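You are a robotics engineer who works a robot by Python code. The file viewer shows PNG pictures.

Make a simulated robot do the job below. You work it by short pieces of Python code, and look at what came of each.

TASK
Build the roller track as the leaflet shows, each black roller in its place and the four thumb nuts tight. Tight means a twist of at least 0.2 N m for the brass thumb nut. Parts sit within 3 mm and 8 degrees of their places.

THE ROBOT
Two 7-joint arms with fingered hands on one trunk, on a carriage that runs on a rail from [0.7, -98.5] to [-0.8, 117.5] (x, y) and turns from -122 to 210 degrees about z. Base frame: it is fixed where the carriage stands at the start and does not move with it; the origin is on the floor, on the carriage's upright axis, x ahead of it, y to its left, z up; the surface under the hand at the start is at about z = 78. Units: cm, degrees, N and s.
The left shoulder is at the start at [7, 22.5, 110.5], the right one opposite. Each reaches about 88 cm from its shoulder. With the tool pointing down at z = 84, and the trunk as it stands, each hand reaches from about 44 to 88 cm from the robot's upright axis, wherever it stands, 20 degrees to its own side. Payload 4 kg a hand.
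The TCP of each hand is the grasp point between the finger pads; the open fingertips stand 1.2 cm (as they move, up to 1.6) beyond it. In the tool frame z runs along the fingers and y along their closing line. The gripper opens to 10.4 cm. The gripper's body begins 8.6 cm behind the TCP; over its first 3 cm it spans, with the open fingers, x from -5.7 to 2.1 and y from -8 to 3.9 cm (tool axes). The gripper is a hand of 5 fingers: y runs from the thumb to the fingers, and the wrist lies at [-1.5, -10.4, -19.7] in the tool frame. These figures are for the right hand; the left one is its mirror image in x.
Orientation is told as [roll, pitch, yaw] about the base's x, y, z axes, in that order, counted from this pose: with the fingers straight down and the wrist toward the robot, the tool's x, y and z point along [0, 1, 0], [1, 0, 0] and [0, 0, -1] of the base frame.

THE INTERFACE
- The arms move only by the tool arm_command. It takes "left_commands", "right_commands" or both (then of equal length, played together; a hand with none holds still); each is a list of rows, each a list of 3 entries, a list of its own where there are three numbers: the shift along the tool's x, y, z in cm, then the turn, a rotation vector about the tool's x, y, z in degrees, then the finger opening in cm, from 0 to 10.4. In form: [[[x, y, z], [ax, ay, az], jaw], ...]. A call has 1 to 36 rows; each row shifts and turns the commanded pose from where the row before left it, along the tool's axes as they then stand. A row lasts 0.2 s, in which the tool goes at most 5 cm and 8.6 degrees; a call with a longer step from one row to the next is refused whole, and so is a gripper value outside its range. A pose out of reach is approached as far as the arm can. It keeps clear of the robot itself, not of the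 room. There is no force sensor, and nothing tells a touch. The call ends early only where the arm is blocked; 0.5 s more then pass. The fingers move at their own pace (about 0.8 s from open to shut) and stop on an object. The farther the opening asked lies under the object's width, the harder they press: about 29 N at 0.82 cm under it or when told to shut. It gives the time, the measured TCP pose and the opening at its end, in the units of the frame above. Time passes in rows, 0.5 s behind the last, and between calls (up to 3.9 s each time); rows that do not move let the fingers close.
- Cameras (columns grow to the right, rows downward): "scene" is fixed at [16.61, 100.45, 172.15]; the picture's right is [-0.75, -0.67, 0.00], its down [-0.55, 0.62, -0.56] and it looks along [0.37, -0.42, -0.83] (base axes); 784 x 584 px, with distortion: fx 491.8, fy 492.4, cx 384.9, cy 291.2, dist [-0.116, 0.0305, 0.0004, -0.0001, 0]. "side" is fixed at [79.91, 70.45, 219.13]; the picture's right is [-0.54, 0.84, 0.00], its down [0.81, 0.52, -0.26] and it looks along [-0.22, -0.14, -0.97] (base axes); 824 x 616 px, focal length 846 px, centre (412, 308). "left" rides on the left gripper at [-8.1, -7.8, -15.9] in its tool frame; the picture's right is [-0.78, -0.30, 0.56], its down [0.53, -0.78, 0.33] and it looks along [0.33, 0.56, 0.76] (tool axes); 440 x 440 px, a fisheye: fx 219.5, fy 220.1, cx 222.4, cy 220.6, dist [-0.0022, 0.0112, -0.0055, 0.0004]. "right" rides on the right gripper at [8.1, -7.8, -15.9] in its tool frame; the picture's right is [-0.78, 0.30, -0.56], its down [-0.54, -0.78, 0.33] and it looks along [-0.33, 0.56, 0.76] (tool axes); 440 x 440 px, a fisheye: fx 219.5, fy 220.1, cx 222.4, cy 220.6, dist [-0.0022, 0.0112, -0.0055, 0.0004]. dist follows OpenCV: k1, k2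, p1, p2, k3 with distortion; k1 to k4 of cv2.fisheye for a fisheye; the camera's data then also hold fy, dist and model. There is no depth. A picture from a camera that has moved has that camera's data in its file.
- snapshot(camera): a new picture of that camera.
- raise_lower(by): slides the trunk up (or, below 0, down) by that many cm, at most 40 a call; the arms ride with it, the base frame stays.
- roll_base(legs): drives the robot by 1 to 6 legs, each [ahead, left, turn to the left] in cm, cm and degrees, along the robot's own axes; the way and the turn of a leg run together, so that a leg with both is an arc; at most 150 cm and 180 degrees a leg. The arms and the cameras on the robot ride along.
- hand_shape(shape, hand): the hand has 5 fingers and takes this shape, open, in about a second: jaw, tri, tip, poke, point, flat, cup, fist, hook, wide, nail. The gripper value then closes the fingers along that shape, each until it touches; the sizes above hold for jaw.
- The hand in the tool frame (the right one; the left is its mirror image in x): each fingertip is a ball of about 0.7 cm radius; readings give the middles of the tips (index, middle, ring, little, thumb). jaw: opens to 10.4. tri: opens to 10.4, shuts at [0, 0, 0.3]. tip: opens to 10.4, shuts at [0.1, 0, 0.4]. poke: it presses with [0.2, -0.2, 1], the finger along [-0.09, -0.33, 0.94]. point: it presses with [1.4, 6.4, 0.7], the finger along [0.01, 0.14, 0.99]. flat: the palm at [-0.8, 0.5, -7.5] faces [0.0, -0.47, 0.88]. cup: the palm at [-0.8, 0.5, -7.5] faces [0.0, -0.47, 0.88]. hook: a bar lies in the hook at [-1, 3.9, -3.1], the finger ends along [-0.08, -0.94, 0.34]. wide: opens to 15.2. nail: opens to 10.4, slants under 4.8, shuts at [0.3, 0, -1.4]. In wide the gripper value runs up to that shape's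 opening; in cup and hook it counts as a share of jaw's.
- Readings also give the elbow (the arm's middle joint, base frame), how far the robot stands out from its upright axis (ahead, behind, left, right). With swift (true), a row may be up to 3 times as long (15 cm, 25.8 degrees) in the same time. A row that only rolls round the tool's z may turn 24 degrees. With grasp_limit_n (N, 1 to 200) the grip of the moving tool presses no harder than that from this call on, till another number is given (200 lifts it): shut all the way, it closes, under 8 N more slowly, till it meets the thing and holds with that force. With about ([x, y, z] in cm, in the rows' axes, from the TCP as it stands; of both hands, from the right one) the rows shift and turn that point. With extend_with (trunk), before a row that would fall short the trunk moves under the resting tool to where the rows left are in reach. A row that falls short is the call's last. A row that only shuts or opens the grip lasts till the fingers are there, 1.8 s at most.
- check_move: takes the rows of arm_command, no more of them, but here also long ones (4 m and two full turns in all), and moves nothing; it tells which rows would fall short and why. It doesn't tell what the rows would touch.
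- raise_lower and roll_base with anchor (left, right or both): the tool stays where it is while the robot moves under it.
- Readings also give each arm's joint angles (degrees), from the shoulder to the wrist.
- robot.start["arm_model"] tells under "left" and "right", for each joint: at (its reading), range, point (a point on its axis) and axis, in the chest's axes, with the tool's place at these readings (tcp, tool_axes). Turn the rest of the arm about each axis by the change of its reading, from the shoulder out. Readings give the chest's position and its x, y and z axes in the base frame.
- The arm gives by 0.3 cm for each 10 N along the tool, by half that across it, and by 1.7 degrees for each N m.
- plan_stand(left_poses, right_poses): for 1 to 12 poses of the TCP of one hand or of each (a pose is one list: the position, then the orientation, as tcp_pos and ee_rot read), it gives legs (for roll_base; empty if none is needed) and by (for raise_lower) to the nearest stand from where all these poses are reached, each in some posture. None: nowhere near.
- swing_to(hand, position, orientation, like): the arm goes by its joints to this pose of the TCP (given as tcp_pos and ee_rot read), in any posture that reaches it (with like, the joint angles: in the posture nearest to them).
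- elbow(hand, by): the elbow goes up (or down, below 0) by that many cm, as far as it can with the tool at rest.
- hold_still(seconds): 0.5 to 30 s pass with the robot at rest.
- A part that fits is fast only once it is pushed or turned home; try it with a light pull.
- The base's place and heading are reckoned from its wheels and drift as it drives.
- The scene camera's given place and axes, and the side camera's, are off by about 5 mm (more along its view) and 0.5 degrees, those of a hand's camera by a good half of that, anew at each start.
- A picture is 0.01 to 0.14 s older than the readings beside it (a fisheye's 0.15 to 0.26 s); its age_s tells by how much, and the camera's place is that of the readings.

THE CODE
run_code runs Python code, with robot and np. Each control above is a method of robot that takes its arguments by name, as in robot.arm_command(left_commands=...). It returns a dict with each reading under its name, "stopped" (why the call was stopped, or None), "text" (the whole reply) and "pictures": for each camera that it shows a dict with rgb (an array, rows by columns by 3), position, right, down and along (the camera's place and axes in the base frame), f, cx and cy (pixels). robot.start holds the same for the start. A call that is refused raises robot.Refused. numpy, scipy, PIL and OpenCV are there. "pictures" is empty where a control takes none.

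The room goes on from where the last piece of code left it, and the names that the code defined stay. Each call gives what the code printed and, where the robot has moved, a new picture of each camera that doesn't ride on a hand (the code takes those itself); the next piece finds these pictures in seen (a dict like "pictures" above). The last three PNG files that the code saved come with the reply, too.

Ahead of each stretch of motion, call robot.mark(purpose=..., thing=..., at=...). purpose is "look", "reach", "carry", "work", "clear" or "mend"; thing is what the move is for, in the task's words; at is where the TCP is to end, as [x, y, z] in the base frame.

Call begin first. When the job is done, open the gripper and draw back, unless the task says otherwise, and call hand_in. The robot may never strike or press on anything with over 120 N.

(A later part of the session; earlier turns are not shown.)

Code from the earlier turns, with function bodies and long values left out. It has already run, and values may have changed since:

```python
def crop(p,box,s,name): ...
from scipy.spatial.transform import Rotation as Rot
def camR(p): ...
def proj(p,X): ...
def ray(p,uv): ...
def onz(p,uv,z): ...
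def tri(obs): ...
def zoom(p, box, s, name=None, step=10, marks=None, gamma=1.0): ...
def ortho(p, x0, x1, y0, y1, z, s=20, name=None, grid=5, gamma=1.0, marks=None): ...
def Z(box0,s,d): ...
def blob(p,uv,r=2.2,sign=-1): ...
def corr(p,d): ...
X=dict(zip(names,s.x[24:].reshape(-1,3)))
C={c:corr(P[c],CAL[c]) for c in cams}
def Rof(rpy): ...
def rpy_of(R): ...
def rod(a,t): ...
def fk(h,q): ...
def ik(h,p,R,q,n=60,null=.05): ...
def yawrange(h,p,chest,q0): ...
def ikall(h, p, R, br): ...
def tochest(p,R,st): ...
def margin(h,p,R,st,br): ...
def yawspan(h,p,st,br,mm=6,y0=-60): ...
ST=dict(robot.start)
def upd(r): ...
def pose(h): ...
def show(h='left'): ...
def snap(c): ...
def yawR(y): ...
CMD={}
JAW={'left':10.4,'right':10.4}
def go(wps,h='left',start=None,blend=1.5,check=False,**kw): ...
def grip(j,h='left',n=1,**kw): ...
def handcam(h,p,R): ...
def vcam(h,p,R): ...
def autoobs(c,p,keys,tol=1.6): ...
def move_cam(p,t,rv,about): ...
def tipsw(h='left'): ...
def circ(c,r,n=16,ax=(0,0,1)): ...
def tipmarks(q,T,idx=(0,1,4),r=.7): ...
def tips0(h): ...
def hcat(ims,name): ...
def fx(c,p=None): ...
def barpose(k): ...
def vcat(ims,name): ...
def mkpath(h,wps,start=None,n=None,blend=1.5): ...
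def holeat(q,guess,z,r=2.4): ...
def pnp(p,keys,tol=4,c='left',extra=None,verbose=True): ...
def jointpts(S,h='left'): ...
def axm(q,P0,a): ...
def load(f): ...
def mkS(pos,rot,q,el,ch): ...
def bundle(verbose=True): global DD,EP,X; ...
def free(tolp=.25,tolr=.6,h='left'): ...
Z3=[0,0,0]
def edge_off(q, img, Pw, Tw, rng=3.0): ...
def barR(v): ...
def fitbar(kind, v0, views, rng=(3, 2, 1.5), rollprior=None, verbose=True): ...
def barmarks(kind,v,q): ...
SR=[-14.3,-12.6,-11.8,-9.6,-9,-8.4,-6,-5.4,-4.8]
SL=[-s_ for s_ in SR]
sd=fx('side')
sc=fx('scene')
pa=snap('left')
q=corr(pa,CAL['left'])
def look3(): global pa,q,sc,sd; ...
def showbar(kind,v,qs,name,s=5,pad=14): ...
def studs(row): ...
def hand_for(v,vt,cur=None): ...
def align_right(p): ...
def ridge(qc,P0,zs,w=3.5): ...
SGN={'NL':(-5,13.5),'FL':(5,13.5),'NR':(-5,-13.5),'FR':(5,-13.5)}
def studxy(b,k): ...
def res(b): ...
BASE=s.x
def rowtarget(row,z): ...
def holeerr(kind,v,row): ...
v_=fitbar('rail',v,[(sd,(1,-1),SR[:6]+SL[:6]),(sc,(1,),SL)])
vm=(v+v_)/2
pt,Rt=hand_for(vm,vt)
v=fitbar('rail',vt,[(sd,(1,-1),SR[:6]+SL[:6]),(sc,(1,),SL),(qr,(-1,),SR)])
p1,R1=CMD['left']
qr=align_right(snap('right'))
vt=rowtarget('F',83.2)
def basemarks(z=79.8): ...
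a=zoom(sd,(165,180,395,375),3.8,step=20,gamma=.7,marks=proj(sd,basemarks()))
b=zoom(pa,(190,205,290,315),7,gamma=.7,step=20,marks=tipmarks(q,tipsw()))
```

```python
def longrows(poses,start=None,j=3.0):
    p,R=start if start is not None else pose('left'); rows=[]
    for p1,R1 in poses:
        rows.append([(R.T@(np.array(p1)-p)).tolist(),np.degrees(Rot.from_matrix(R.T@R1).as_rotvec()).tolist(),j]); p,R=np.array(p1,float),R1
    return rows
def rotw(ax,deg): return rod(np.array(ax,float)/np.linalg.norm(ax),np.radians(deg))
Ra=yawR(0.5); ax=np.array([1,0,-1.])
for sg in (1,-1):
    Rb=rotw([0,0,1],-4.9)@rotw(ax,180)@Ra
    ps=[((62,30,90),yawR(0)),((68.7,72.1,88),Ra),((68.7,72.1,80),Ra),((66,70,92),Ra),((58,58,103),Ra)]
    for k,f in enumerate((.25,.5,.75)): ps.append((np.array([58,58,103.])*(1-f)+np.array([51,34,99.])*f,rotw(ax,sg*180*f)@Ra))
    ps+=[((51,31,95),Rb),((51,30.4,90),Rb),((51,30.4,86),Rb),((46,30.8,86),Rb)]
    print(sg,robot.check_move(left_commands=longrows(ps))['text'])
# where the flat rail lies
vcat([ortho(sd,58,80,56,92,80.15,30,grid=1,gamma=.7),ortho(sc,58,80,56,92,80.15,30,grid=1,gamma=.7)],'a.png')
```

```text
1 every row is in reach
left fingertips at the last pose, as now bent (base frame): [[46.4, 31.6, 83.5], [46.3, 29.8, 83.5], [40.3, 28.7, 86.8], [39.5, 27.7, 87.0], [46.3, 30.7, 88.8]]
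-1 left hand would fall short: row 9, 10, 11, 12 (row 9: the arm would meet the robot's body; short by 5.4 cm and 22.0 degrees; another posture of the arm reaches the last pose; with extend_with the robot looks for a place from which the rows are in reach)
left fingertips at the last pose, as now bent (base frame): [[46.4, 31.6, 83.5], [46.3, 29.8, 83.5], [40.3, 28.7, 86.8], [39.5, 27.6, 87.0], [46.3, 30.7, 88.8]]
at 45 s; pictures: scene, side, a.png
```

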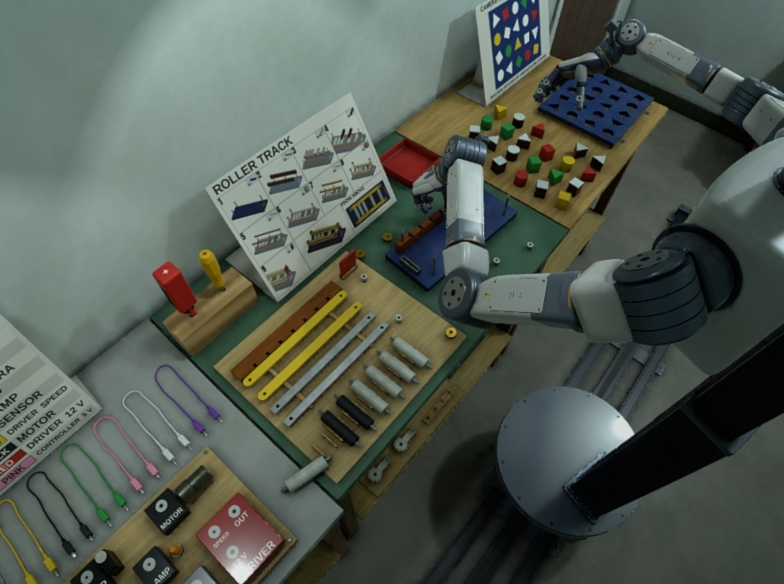

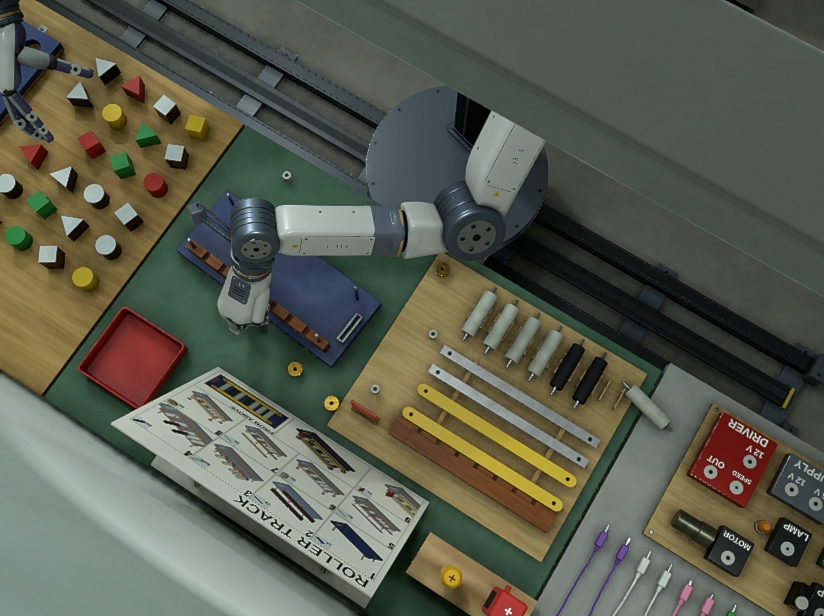

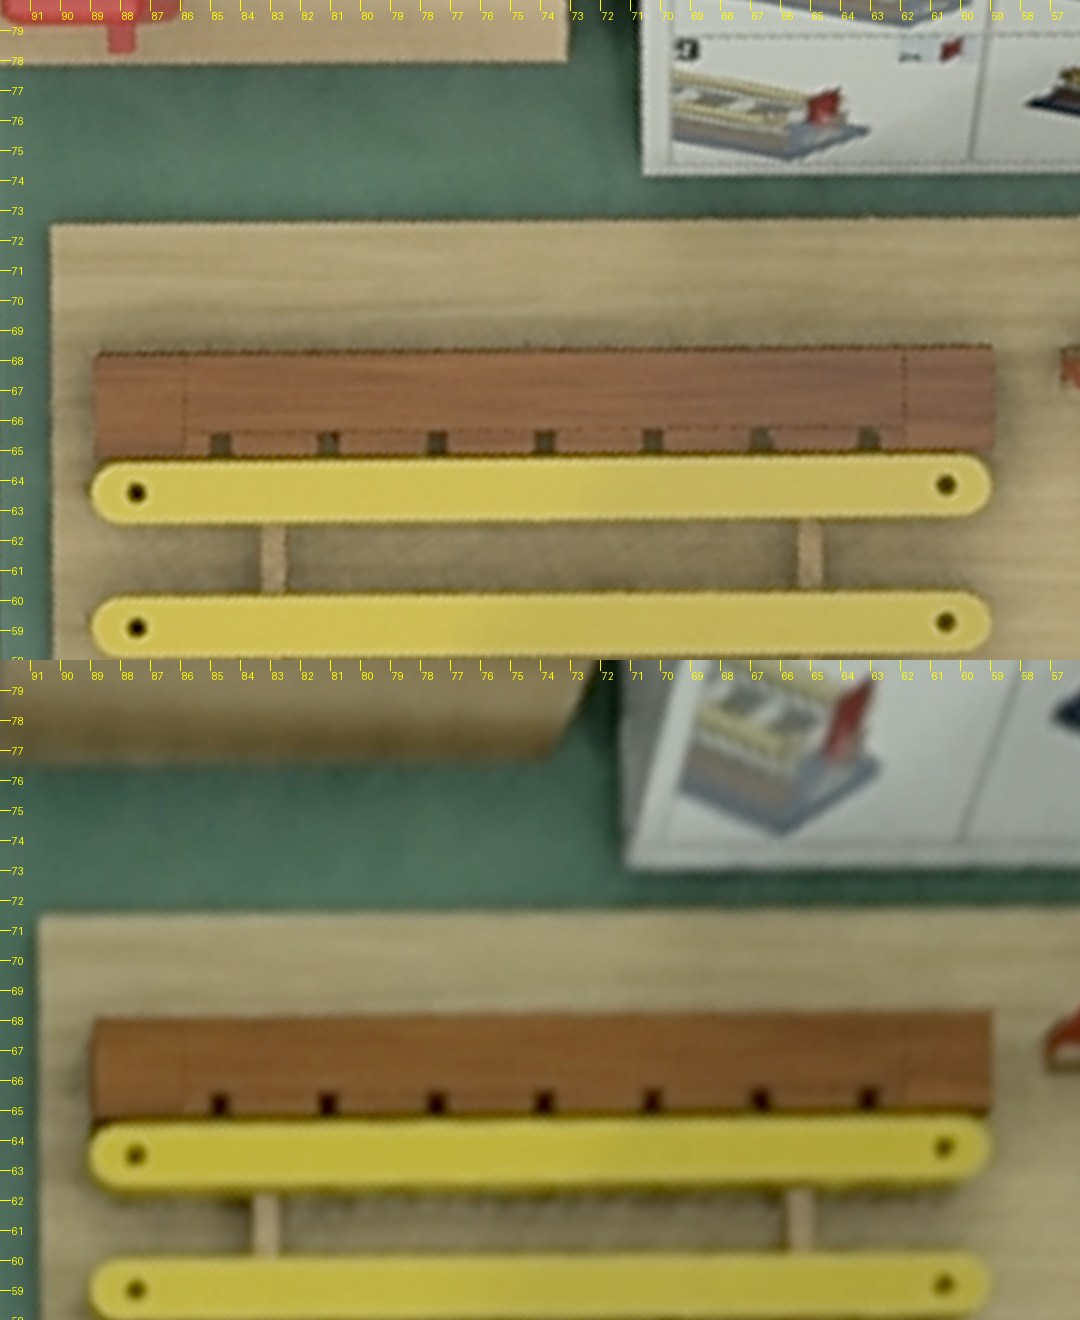

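```python
robot.mark(purpose='mend',thing='brown rail',at=[70.9,73.9,81.3])
go([((62.1,28.1,86),None,3.8,2.5),((63,36,91),yawR(1),3.0,4.5),((68.5,70,89),0.5,3.0,4.5),((68.5,73.9,84.5),0.5,3.0,2.5),((68.5,73.9,82.4),0.5,3.0,1.2)],start=CMD['left'],blend=2)
look3()
q,tp,tR=pnp(pa,['S4','y1R','st1R','st2R','y1L','st1L','st2L'])
go([((68.5,73.9,81.3),0.5,3.0,.5),((68.5,73.9,81.3),0.5,3.0,.5),((68.5,73.9,81.3),0.5,3.0,.5)],start=((tp+CMD['left'][0])/2,CMD['left'][1]),blend=1)
```

```text
rows 18 err [-0.02 -0.03  0.39] [ 0.1 -0.4  0.1]
t 48.5 stopped None pos [68.48, 73.87, 82.79] rot [0.1, -0.4, 0.6] w 3.02 q [15.3, 58.2, -13.4, 75.7, 51.1, -50.0, 13.4] elbow [26.05, 78.98, 105.29] chest [-0.21, 33.01, 122.41]
  tips [[-0.92, 2.22, 0.45], [0.95, 2.18, 0.37], [2.53, -0.68, -5.52], [3.59, -0.83, -6.1], [-0.12, -2.23, 0.32]]
pnp ['y1R', 'y1L', 'st2L'] d [ 0.04 -0.08  0.26  0.    0.04 -0.06] res [0.07 0.05 0.1 ] tcp [68.52 73.79 83.05]
rows 5 err [-0.01  0.1   0.04] [ 0.1 -0.3  0.1]
t 49.9 stopped None pos [68.49, 74.0, 81.34] rot [0.1, -0.3, 0.6] w 3.05 q [15.4, 57.0, -13.8, 73.8, 50.9, -48.6, 12.3] elbow [26.47, 78.43, 104.72] chest [-0.19, 32.92, 122.36]
  tips [[-0.92, 2.22, 0.45], [0.95, 2.18, 0.37], [2.53, -0.68, -5.52], [3.59, -0.83, -6.1], [-0.12, -2.23, 0.32]]
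at 50 s; pictures: scene, side
```

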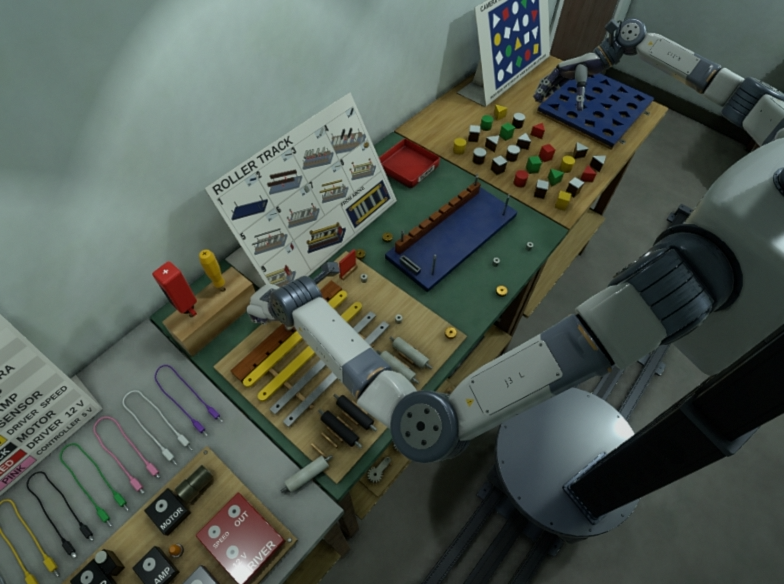

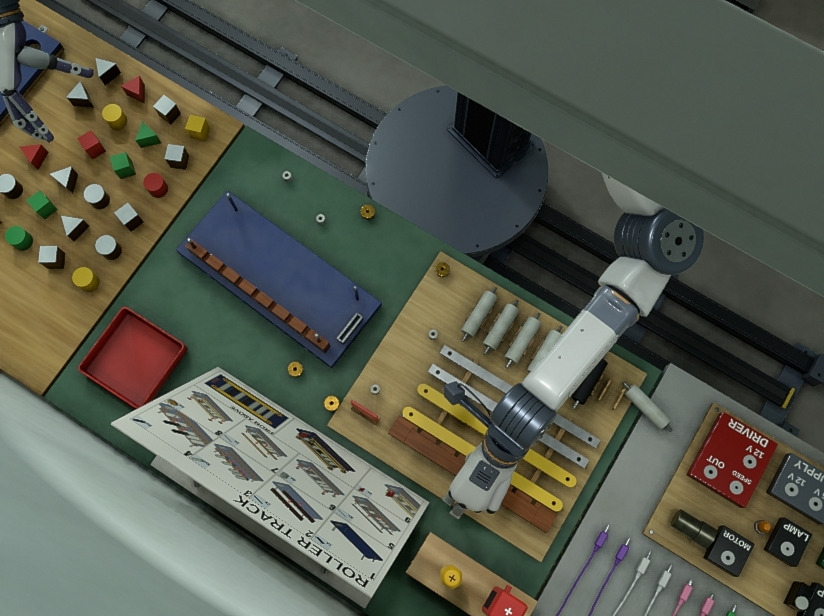

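```python
p1,R1=CMD['left']
go([(p1+[2.3,0,0],R1,3.0,.45),(p1+[2.3,0,0],R1,3.0,.5),(p1+[2.3,0,1.3],R1,3.0,.7)],start=CMD['left'],blend=1)
look3()
vcat([ortho(q_,61,75,56,92,80.15,34,grid=1,gamma=.7) for q_ in (sd,sc,q)],'a.png')
```

```text
rows 9 err [-0.07  0.05  0.  ] [ 0.1 -0.4  0.1]
t 52.2 stopped None pos [70.73, 73.95, 82.6] rot [0.1, -0.4, 0.6] w 2.88 q [21.9, 55.2, -15.5, 69.4, 50.9, -50.7, 9.1] elbow [28.48, 77.27, 104.59] chest [-0.29, 32.95, 122.43]
  tips [[-0.92, 2.22, 0.45], [0.95, 2.18, 0.37], [2.53, -0.68, -5.52], [3.59, -0.83, -6.1], [-0.12, -2.23, 0.32]]
at 52 s; pictures: scene, side, a.png
```

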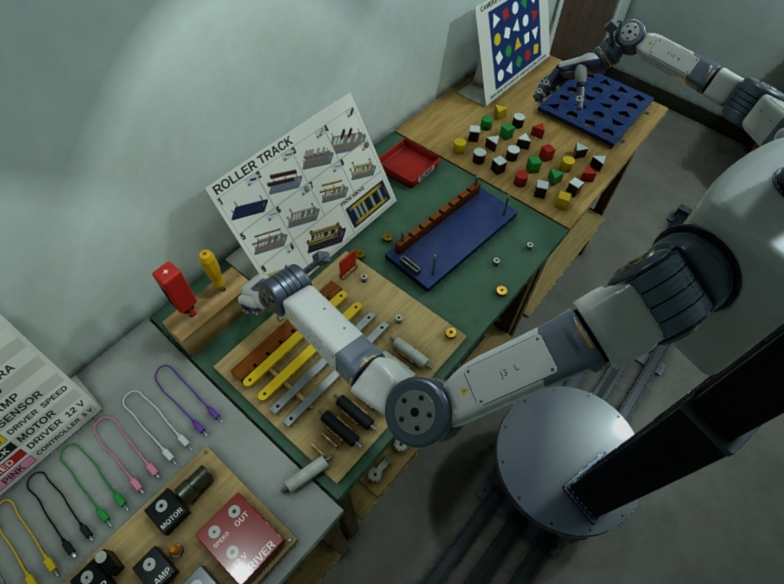

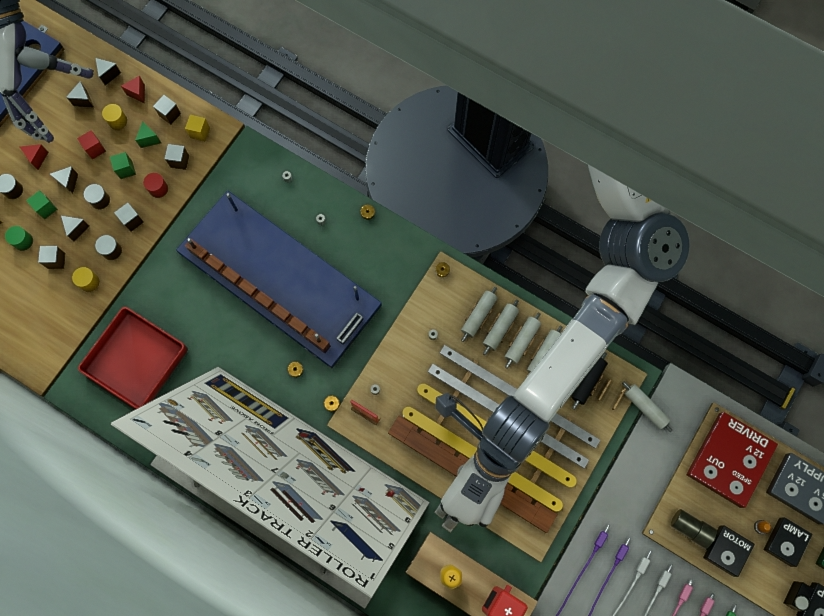

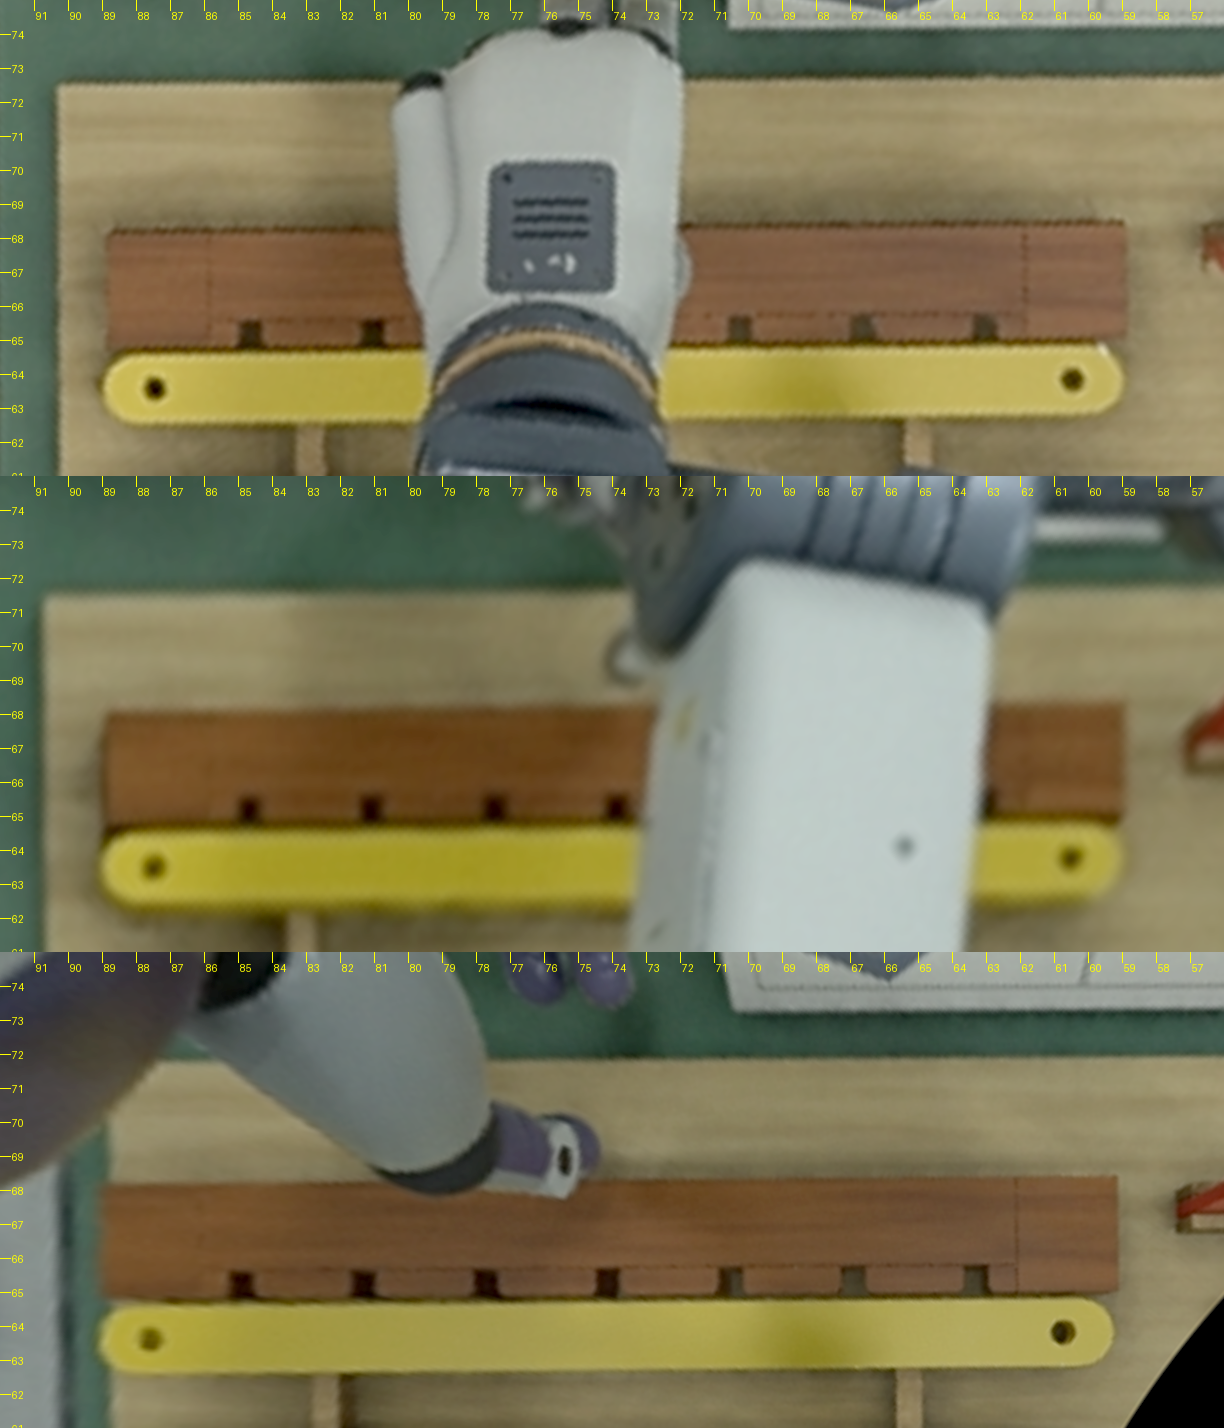

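```python
robot.mark(purpose='mend',thing='brown rail',at=[70.9,73.9,80.9])
p1,R1=CMD['left']
go([((68.5,73.9,82.4),R1,3.0,1.2),((68.5,73.9,80.9),R1,3.0,.6)]+[((68.5,73.9,80.9),R1,3.0,.6)]*4,start=CMD['left'],blend=1)
look3(); q,tp,tR=pnp(pa,['S4','y1R','st1R','st2R','y1L','st1L','st2L'])
zoom(pa,(195,215,290,320),9,'a.png',gamma=.6,marks=tipmarks(q,tp+np.array(ST['left_fingertips'])@tR.T))
```

```text
rows 7 err [0.02 0.27 0.51] [ 0.1 -0.4  0.1]
t 53.6 stopped None pos [68.52, 74.17, 81.41] rot [0.1, -0.4, 0.6] w 2.98 q [15.5, 56.8, -13.7, 73.5, 50.9, -48.5, 11.9] elbow [26.33, 78.44, 104.45] chest [-0.4, 32.99, 122.48]
  tips [[-0.92, 2.22, 0.45], [0.95, 2.18, 0.37], [2.53, -0.68, -5.52], [3.59, -0.83, -6.1], [0.09, -2.28, 0.3]]
pnp ['y1R', 'y1L', 'st2L'] d [ 0.1   0.07  0.    0.02  0.01 -0.08] res [0.01 0.06 0.09] tcp [68.62 74.24 81.41]
at 54 s; pictures: scene, side, a.png
```

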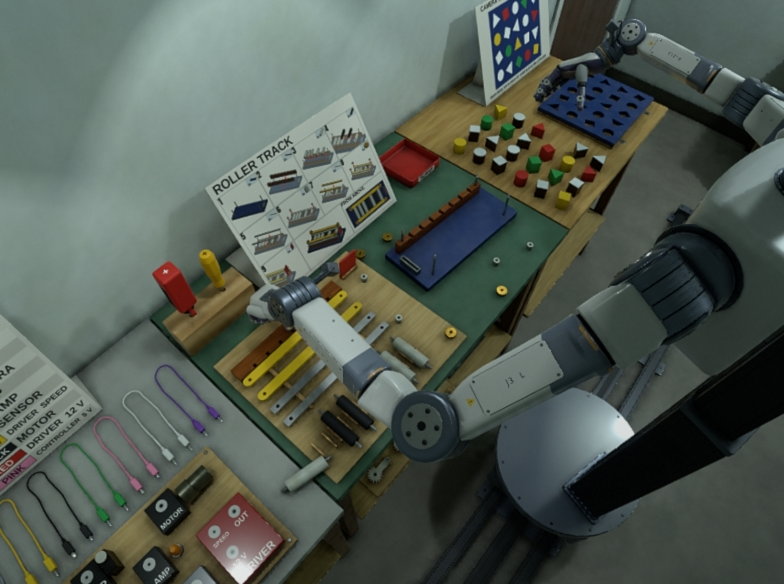

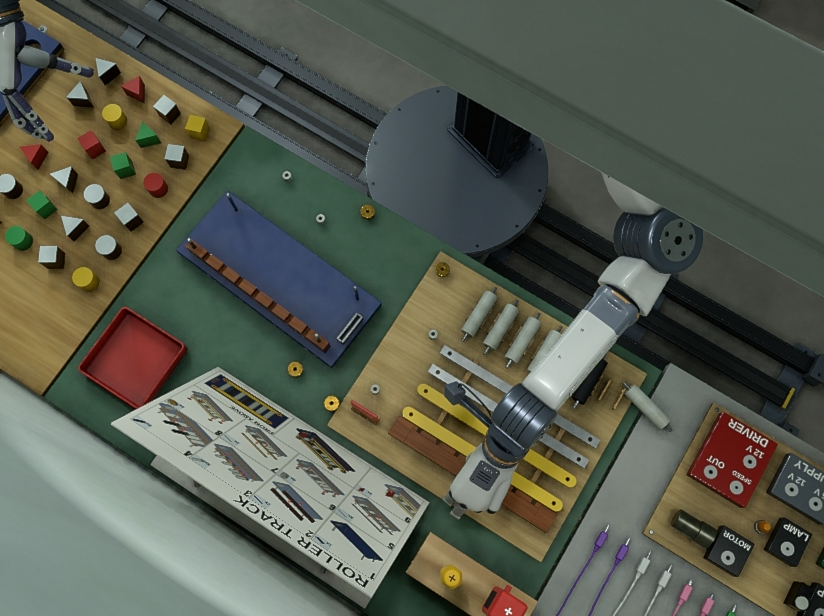

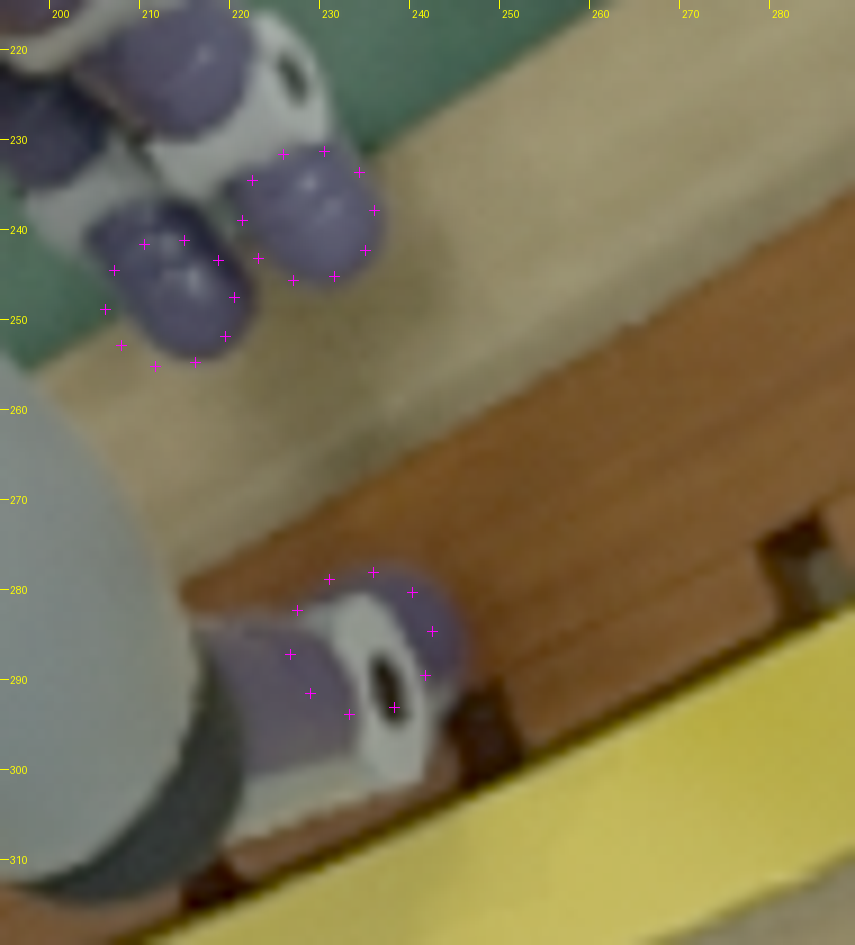

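```python
p1,R1=CMD['left']
go([(p1+[.4,0,.17],R1,3.0,.4),(p1+[2.4,0,.17],R1,3.0,.45),(p1+[2.4,0,.17],R1,3.0,.5),(p1+[2.4,0,.17],R1,3.0,.5),(p1+[2.3,0,1.5],R1,3.0,.7)],start=CMD['left'],blend=1)
look3()
vcat([ortho(q_,61,75,56,92,80.15,34,grid=1,gamma=.7) for q_ in (sd,sc,q)],'a.png')
```

```text
rows 10 err [-0.01  0.2   0.  ] [ 0.1 -0.3  0.1]
t 56.0 stopped None pos [70.79, 74.1, 82.4] rot [0.1, -0.3, 0.6] w 3.08 q [21.8, 55.0, -15.4, 68.8, 51.0, -50.4, 8.6] elbow [28.35, 77.39, 104.54] chest [-0.32, 33.06, 122.52]
  tips [[-0.92, 2.22, 0.45], [0.95, 2.18, 0.37], [2.53, -0.68, -5.52], [3.59, -0.83, -6.1], [0.01, -2.21, 0.19]]
at 56 s; pictures: scene, side, a.png
```

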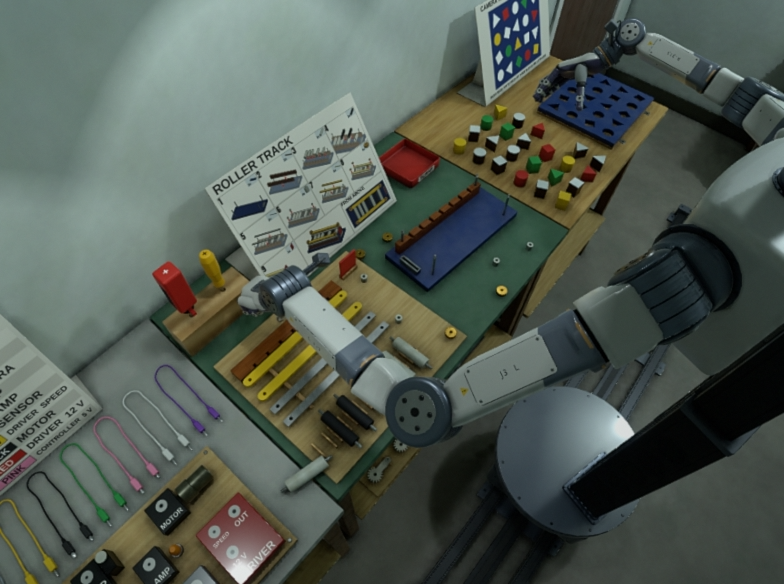

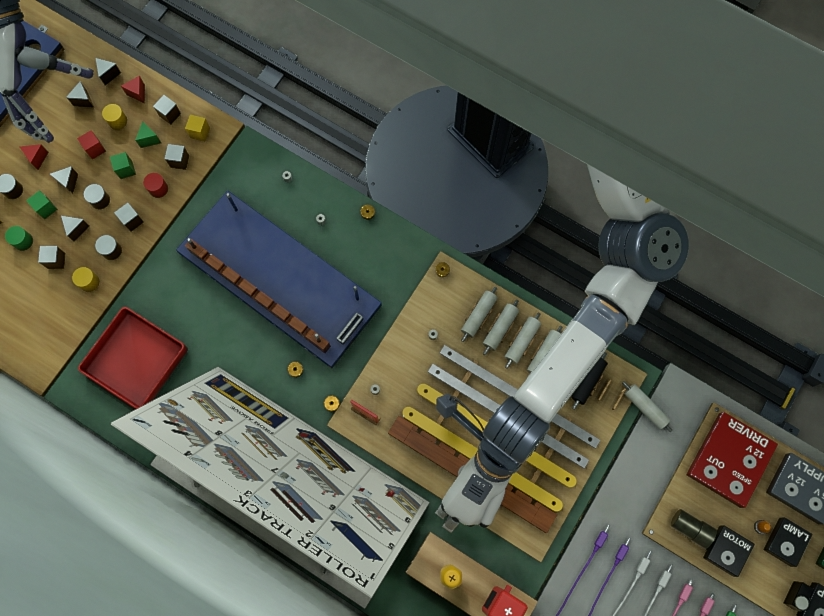

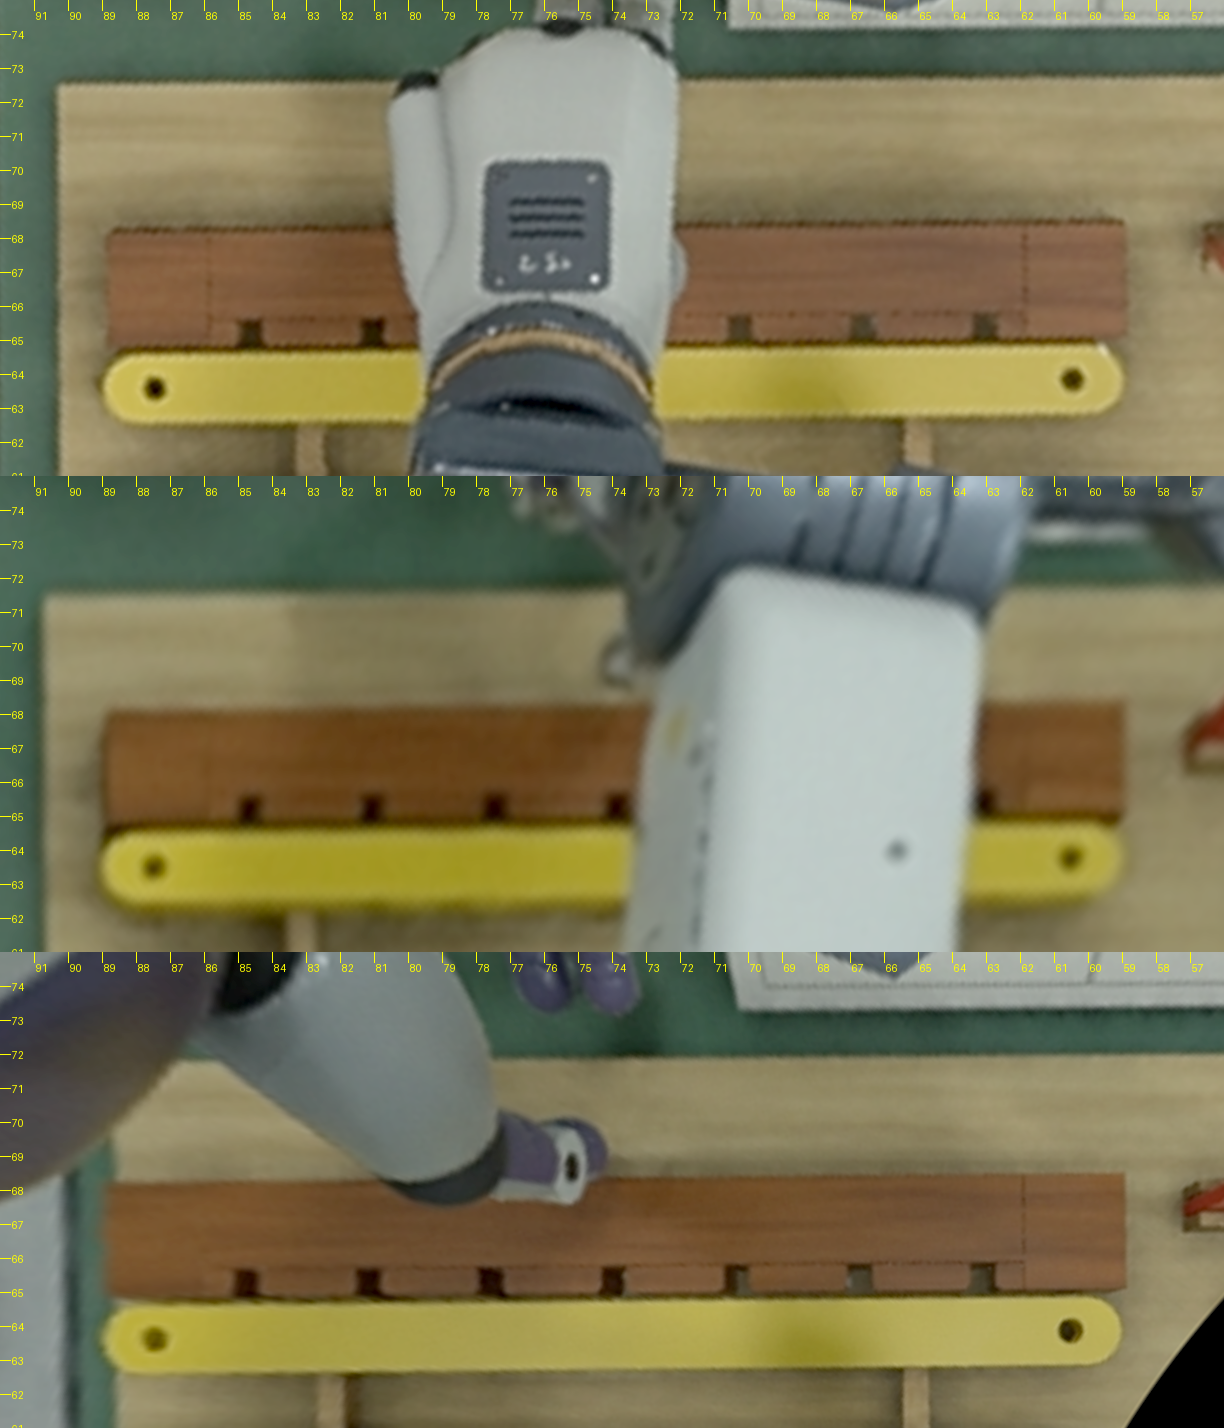

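```python
robot.mark(purpose='mend',thing='brown rail',at=[68.5,74.1,80.9])
upd(robot.hand_shape(shape='poke',hand='left')); JAW['left']=10.4; show()
Rp=Rof([0,-38,0.5]); tp_=np.array([-0.26,0.03,0.34])
pt=np.array([66.3,73.87,81.6])-Rp@tp_
go([(pt+[0,0,.8],Rp,None,2),(pt,Rp,None,.6),(pt,Rp,None,.6),(pt,Rp,None,.6)],start=(CMD['left'][0]+[0,.2,0],Rof([.1,-.35,.6])))
print(tipsw())
look3(); zoom(pa,(150,180,330,330),6,'a.png',gamma=.6,step=20,marks=tipmarks(q,tipsw(),(0,4)))
```

```text
t 57.6 stopped None pos [70.81, 74.11, 82.49] rot [0.2, -0.4, 0.6] w 0.02 q [21.8, 55.0, -15.4, 68.9, 50.9, -50.4, 8.7] elbow [28.35, 77.39, 104.54] chest [-0.35, 33.05, 122.52]
  tips [[-0.19, 0.27, 0.38], [1.02, -0.3, -4.19], [2.52, -0.8, -4.95], [3.76, -0.9, -5.6], [-1.06, 0.05, -3.77]]
rows 9 err [-0.12 -0.06  0.02] [-0.   0.2 -0.1]
t 59.6 stopped None pos [65.94, 74.07, 81.87] rot [0.0, -37.8, 0.4] w 0.02 q [-13.4, 40.1, 12.5, 86.0, 17.6, -7.6, 25.0] elbow [14.15, 75.37, 97.23] chest [-0.17, 33.09, 122.51]
  tips [[-0.29, 0.0, 0.29], [0.86, -0.44, -4.67], [2.46, -0.66, -5.5], [3.7, -0.9, -6.13], [-0.59, -0.3, -4.13]]
[[66.12 73.78 81.64]
 [62.72 74.91 85.29]
 [62.03 76.5  85.81]
 [61.45 77.74 86.16]
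 [63.18 73.46 84.95]]
at 60 s; pictures: scene, side, a.png
```

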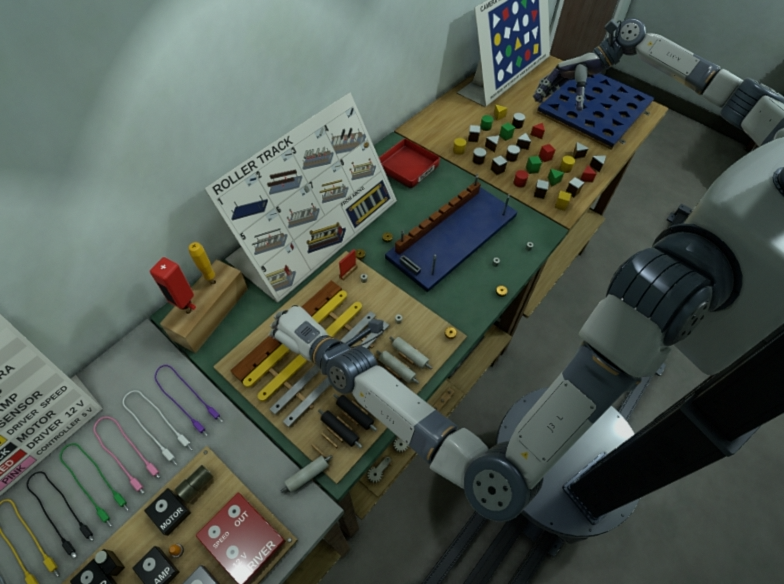

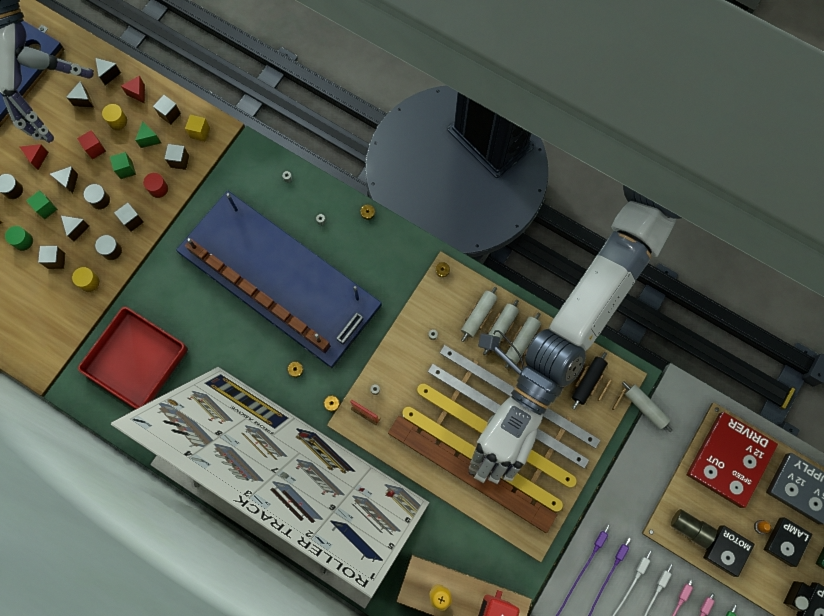

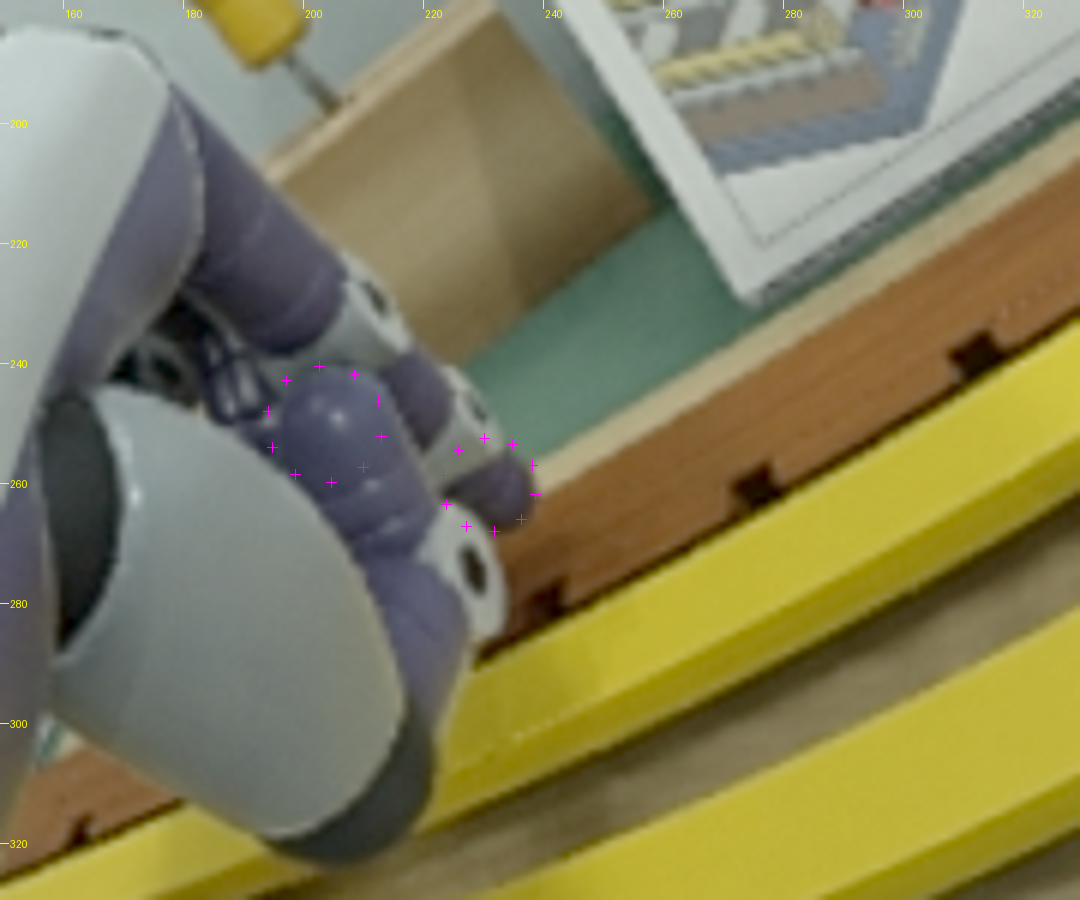

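```python
hcat([ortho(C['side'],72,96,66,98,82.5,22,grid=2,gamma=.7),ortho(sd,72,96,66,98,82.5,22,grid=2,gamma=.7)],'a.png')
hcat([zoom(C['scene'],(140,235,270,365),6,gamma=.7),zoom(sc,(140,235,270,365),6,gamma=.7)],'b.png')
```

```text
at 60 s; pictures: a.png, b.png
```

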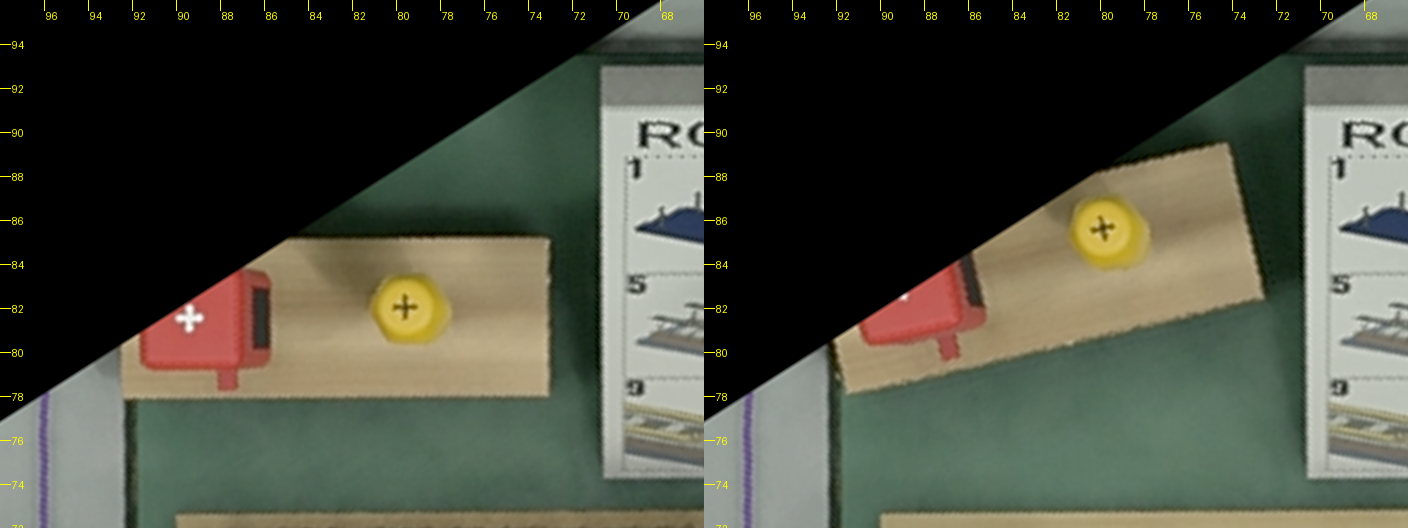

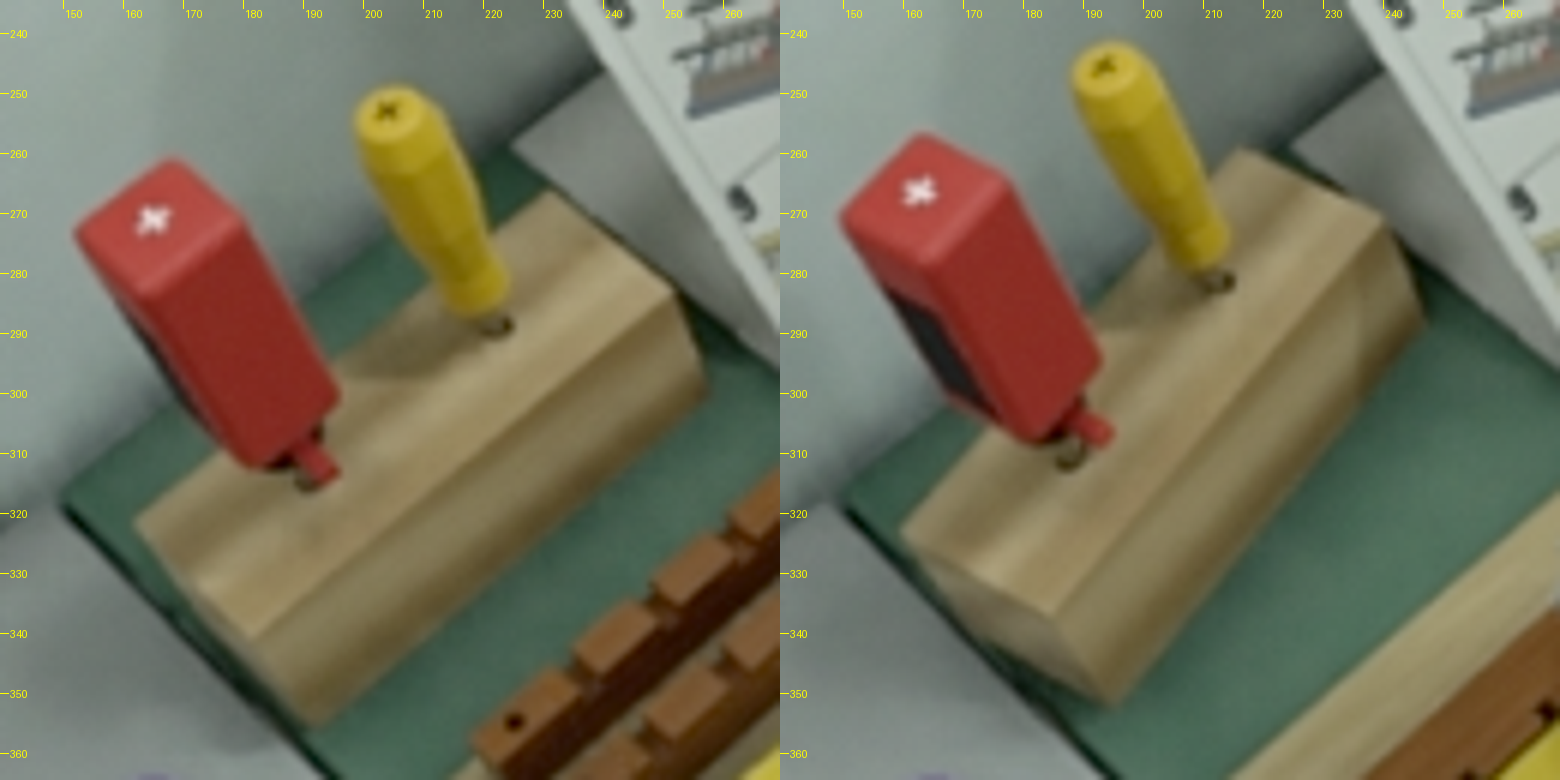

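```python
p1,R1=CMD['left']
go([(p1+[.1,.05,-1.15],R1,None,.5)]+[(p1+[.1,.05,-1.15],R1,None,.5)]*3,start=CMD['left'],blend=1); print(tipsw()[0])
p1,R1=CMD['left']
go([(p1+[2.5,0,0],R1,None,.45)]+[(p1+[2.5,0,0],R1,None,.5)]*2,start=CMD['left'],blend=1); print(tipsw()[0])
look3()
vcat([ortho(q_,61,75,56,92,80.15,34,grid=1,gamma=.7) for q_ in (sd,sc)],'a.png')
```

```text
rows 5 err [ 0.01 -0.17  0.2 ] [ 0.   0.  -0.1]
t 61.1 stopped None pos [66.17, 74.01, 80.9] rot [0.0, -38.0, 0.4] w 0.02 q [-12.5, 39.7, 11.5, 84.0, 17.4, -6.0, 24.7] elbow [14.6, 75.11, 96.71] chest [-0.38, 32.93, 122.53]
  tips [[-0.17, 0.13, 0.34], [0.86, -0.44, -4.67], [2.46, -0.66, -5.5], [3.7, -0.9, -6.13], [-0.59, -0.3, -4.13]]
[66.48 73.84 80.71]
rows 8 err [ 0.1  -0.18 -0.1 ] [0.08 0.3  0.16]
t 63.2 stopped None pos [68.76, 74.0, 80.6] rot [0.1, -37.7, 0.6] w 0.02 q [-6.8, 41.0, 7.4, 78.7, 18.0, -5.5, 24.7] elbow [17.15, 75.36, 97.12] chest [-0.21, 33.03, 122.56]
  tips [[-0.19, 0.19, 0.36], [0.86, -0.44, -4.67], [2.46, -0.66, -5.5], [3.7, -0.9, -6.13], [-0.59, -0.3, -4.13]]
[69.13 73.81 80.43]
at 63 s; pictures: scene, side, a.png
```

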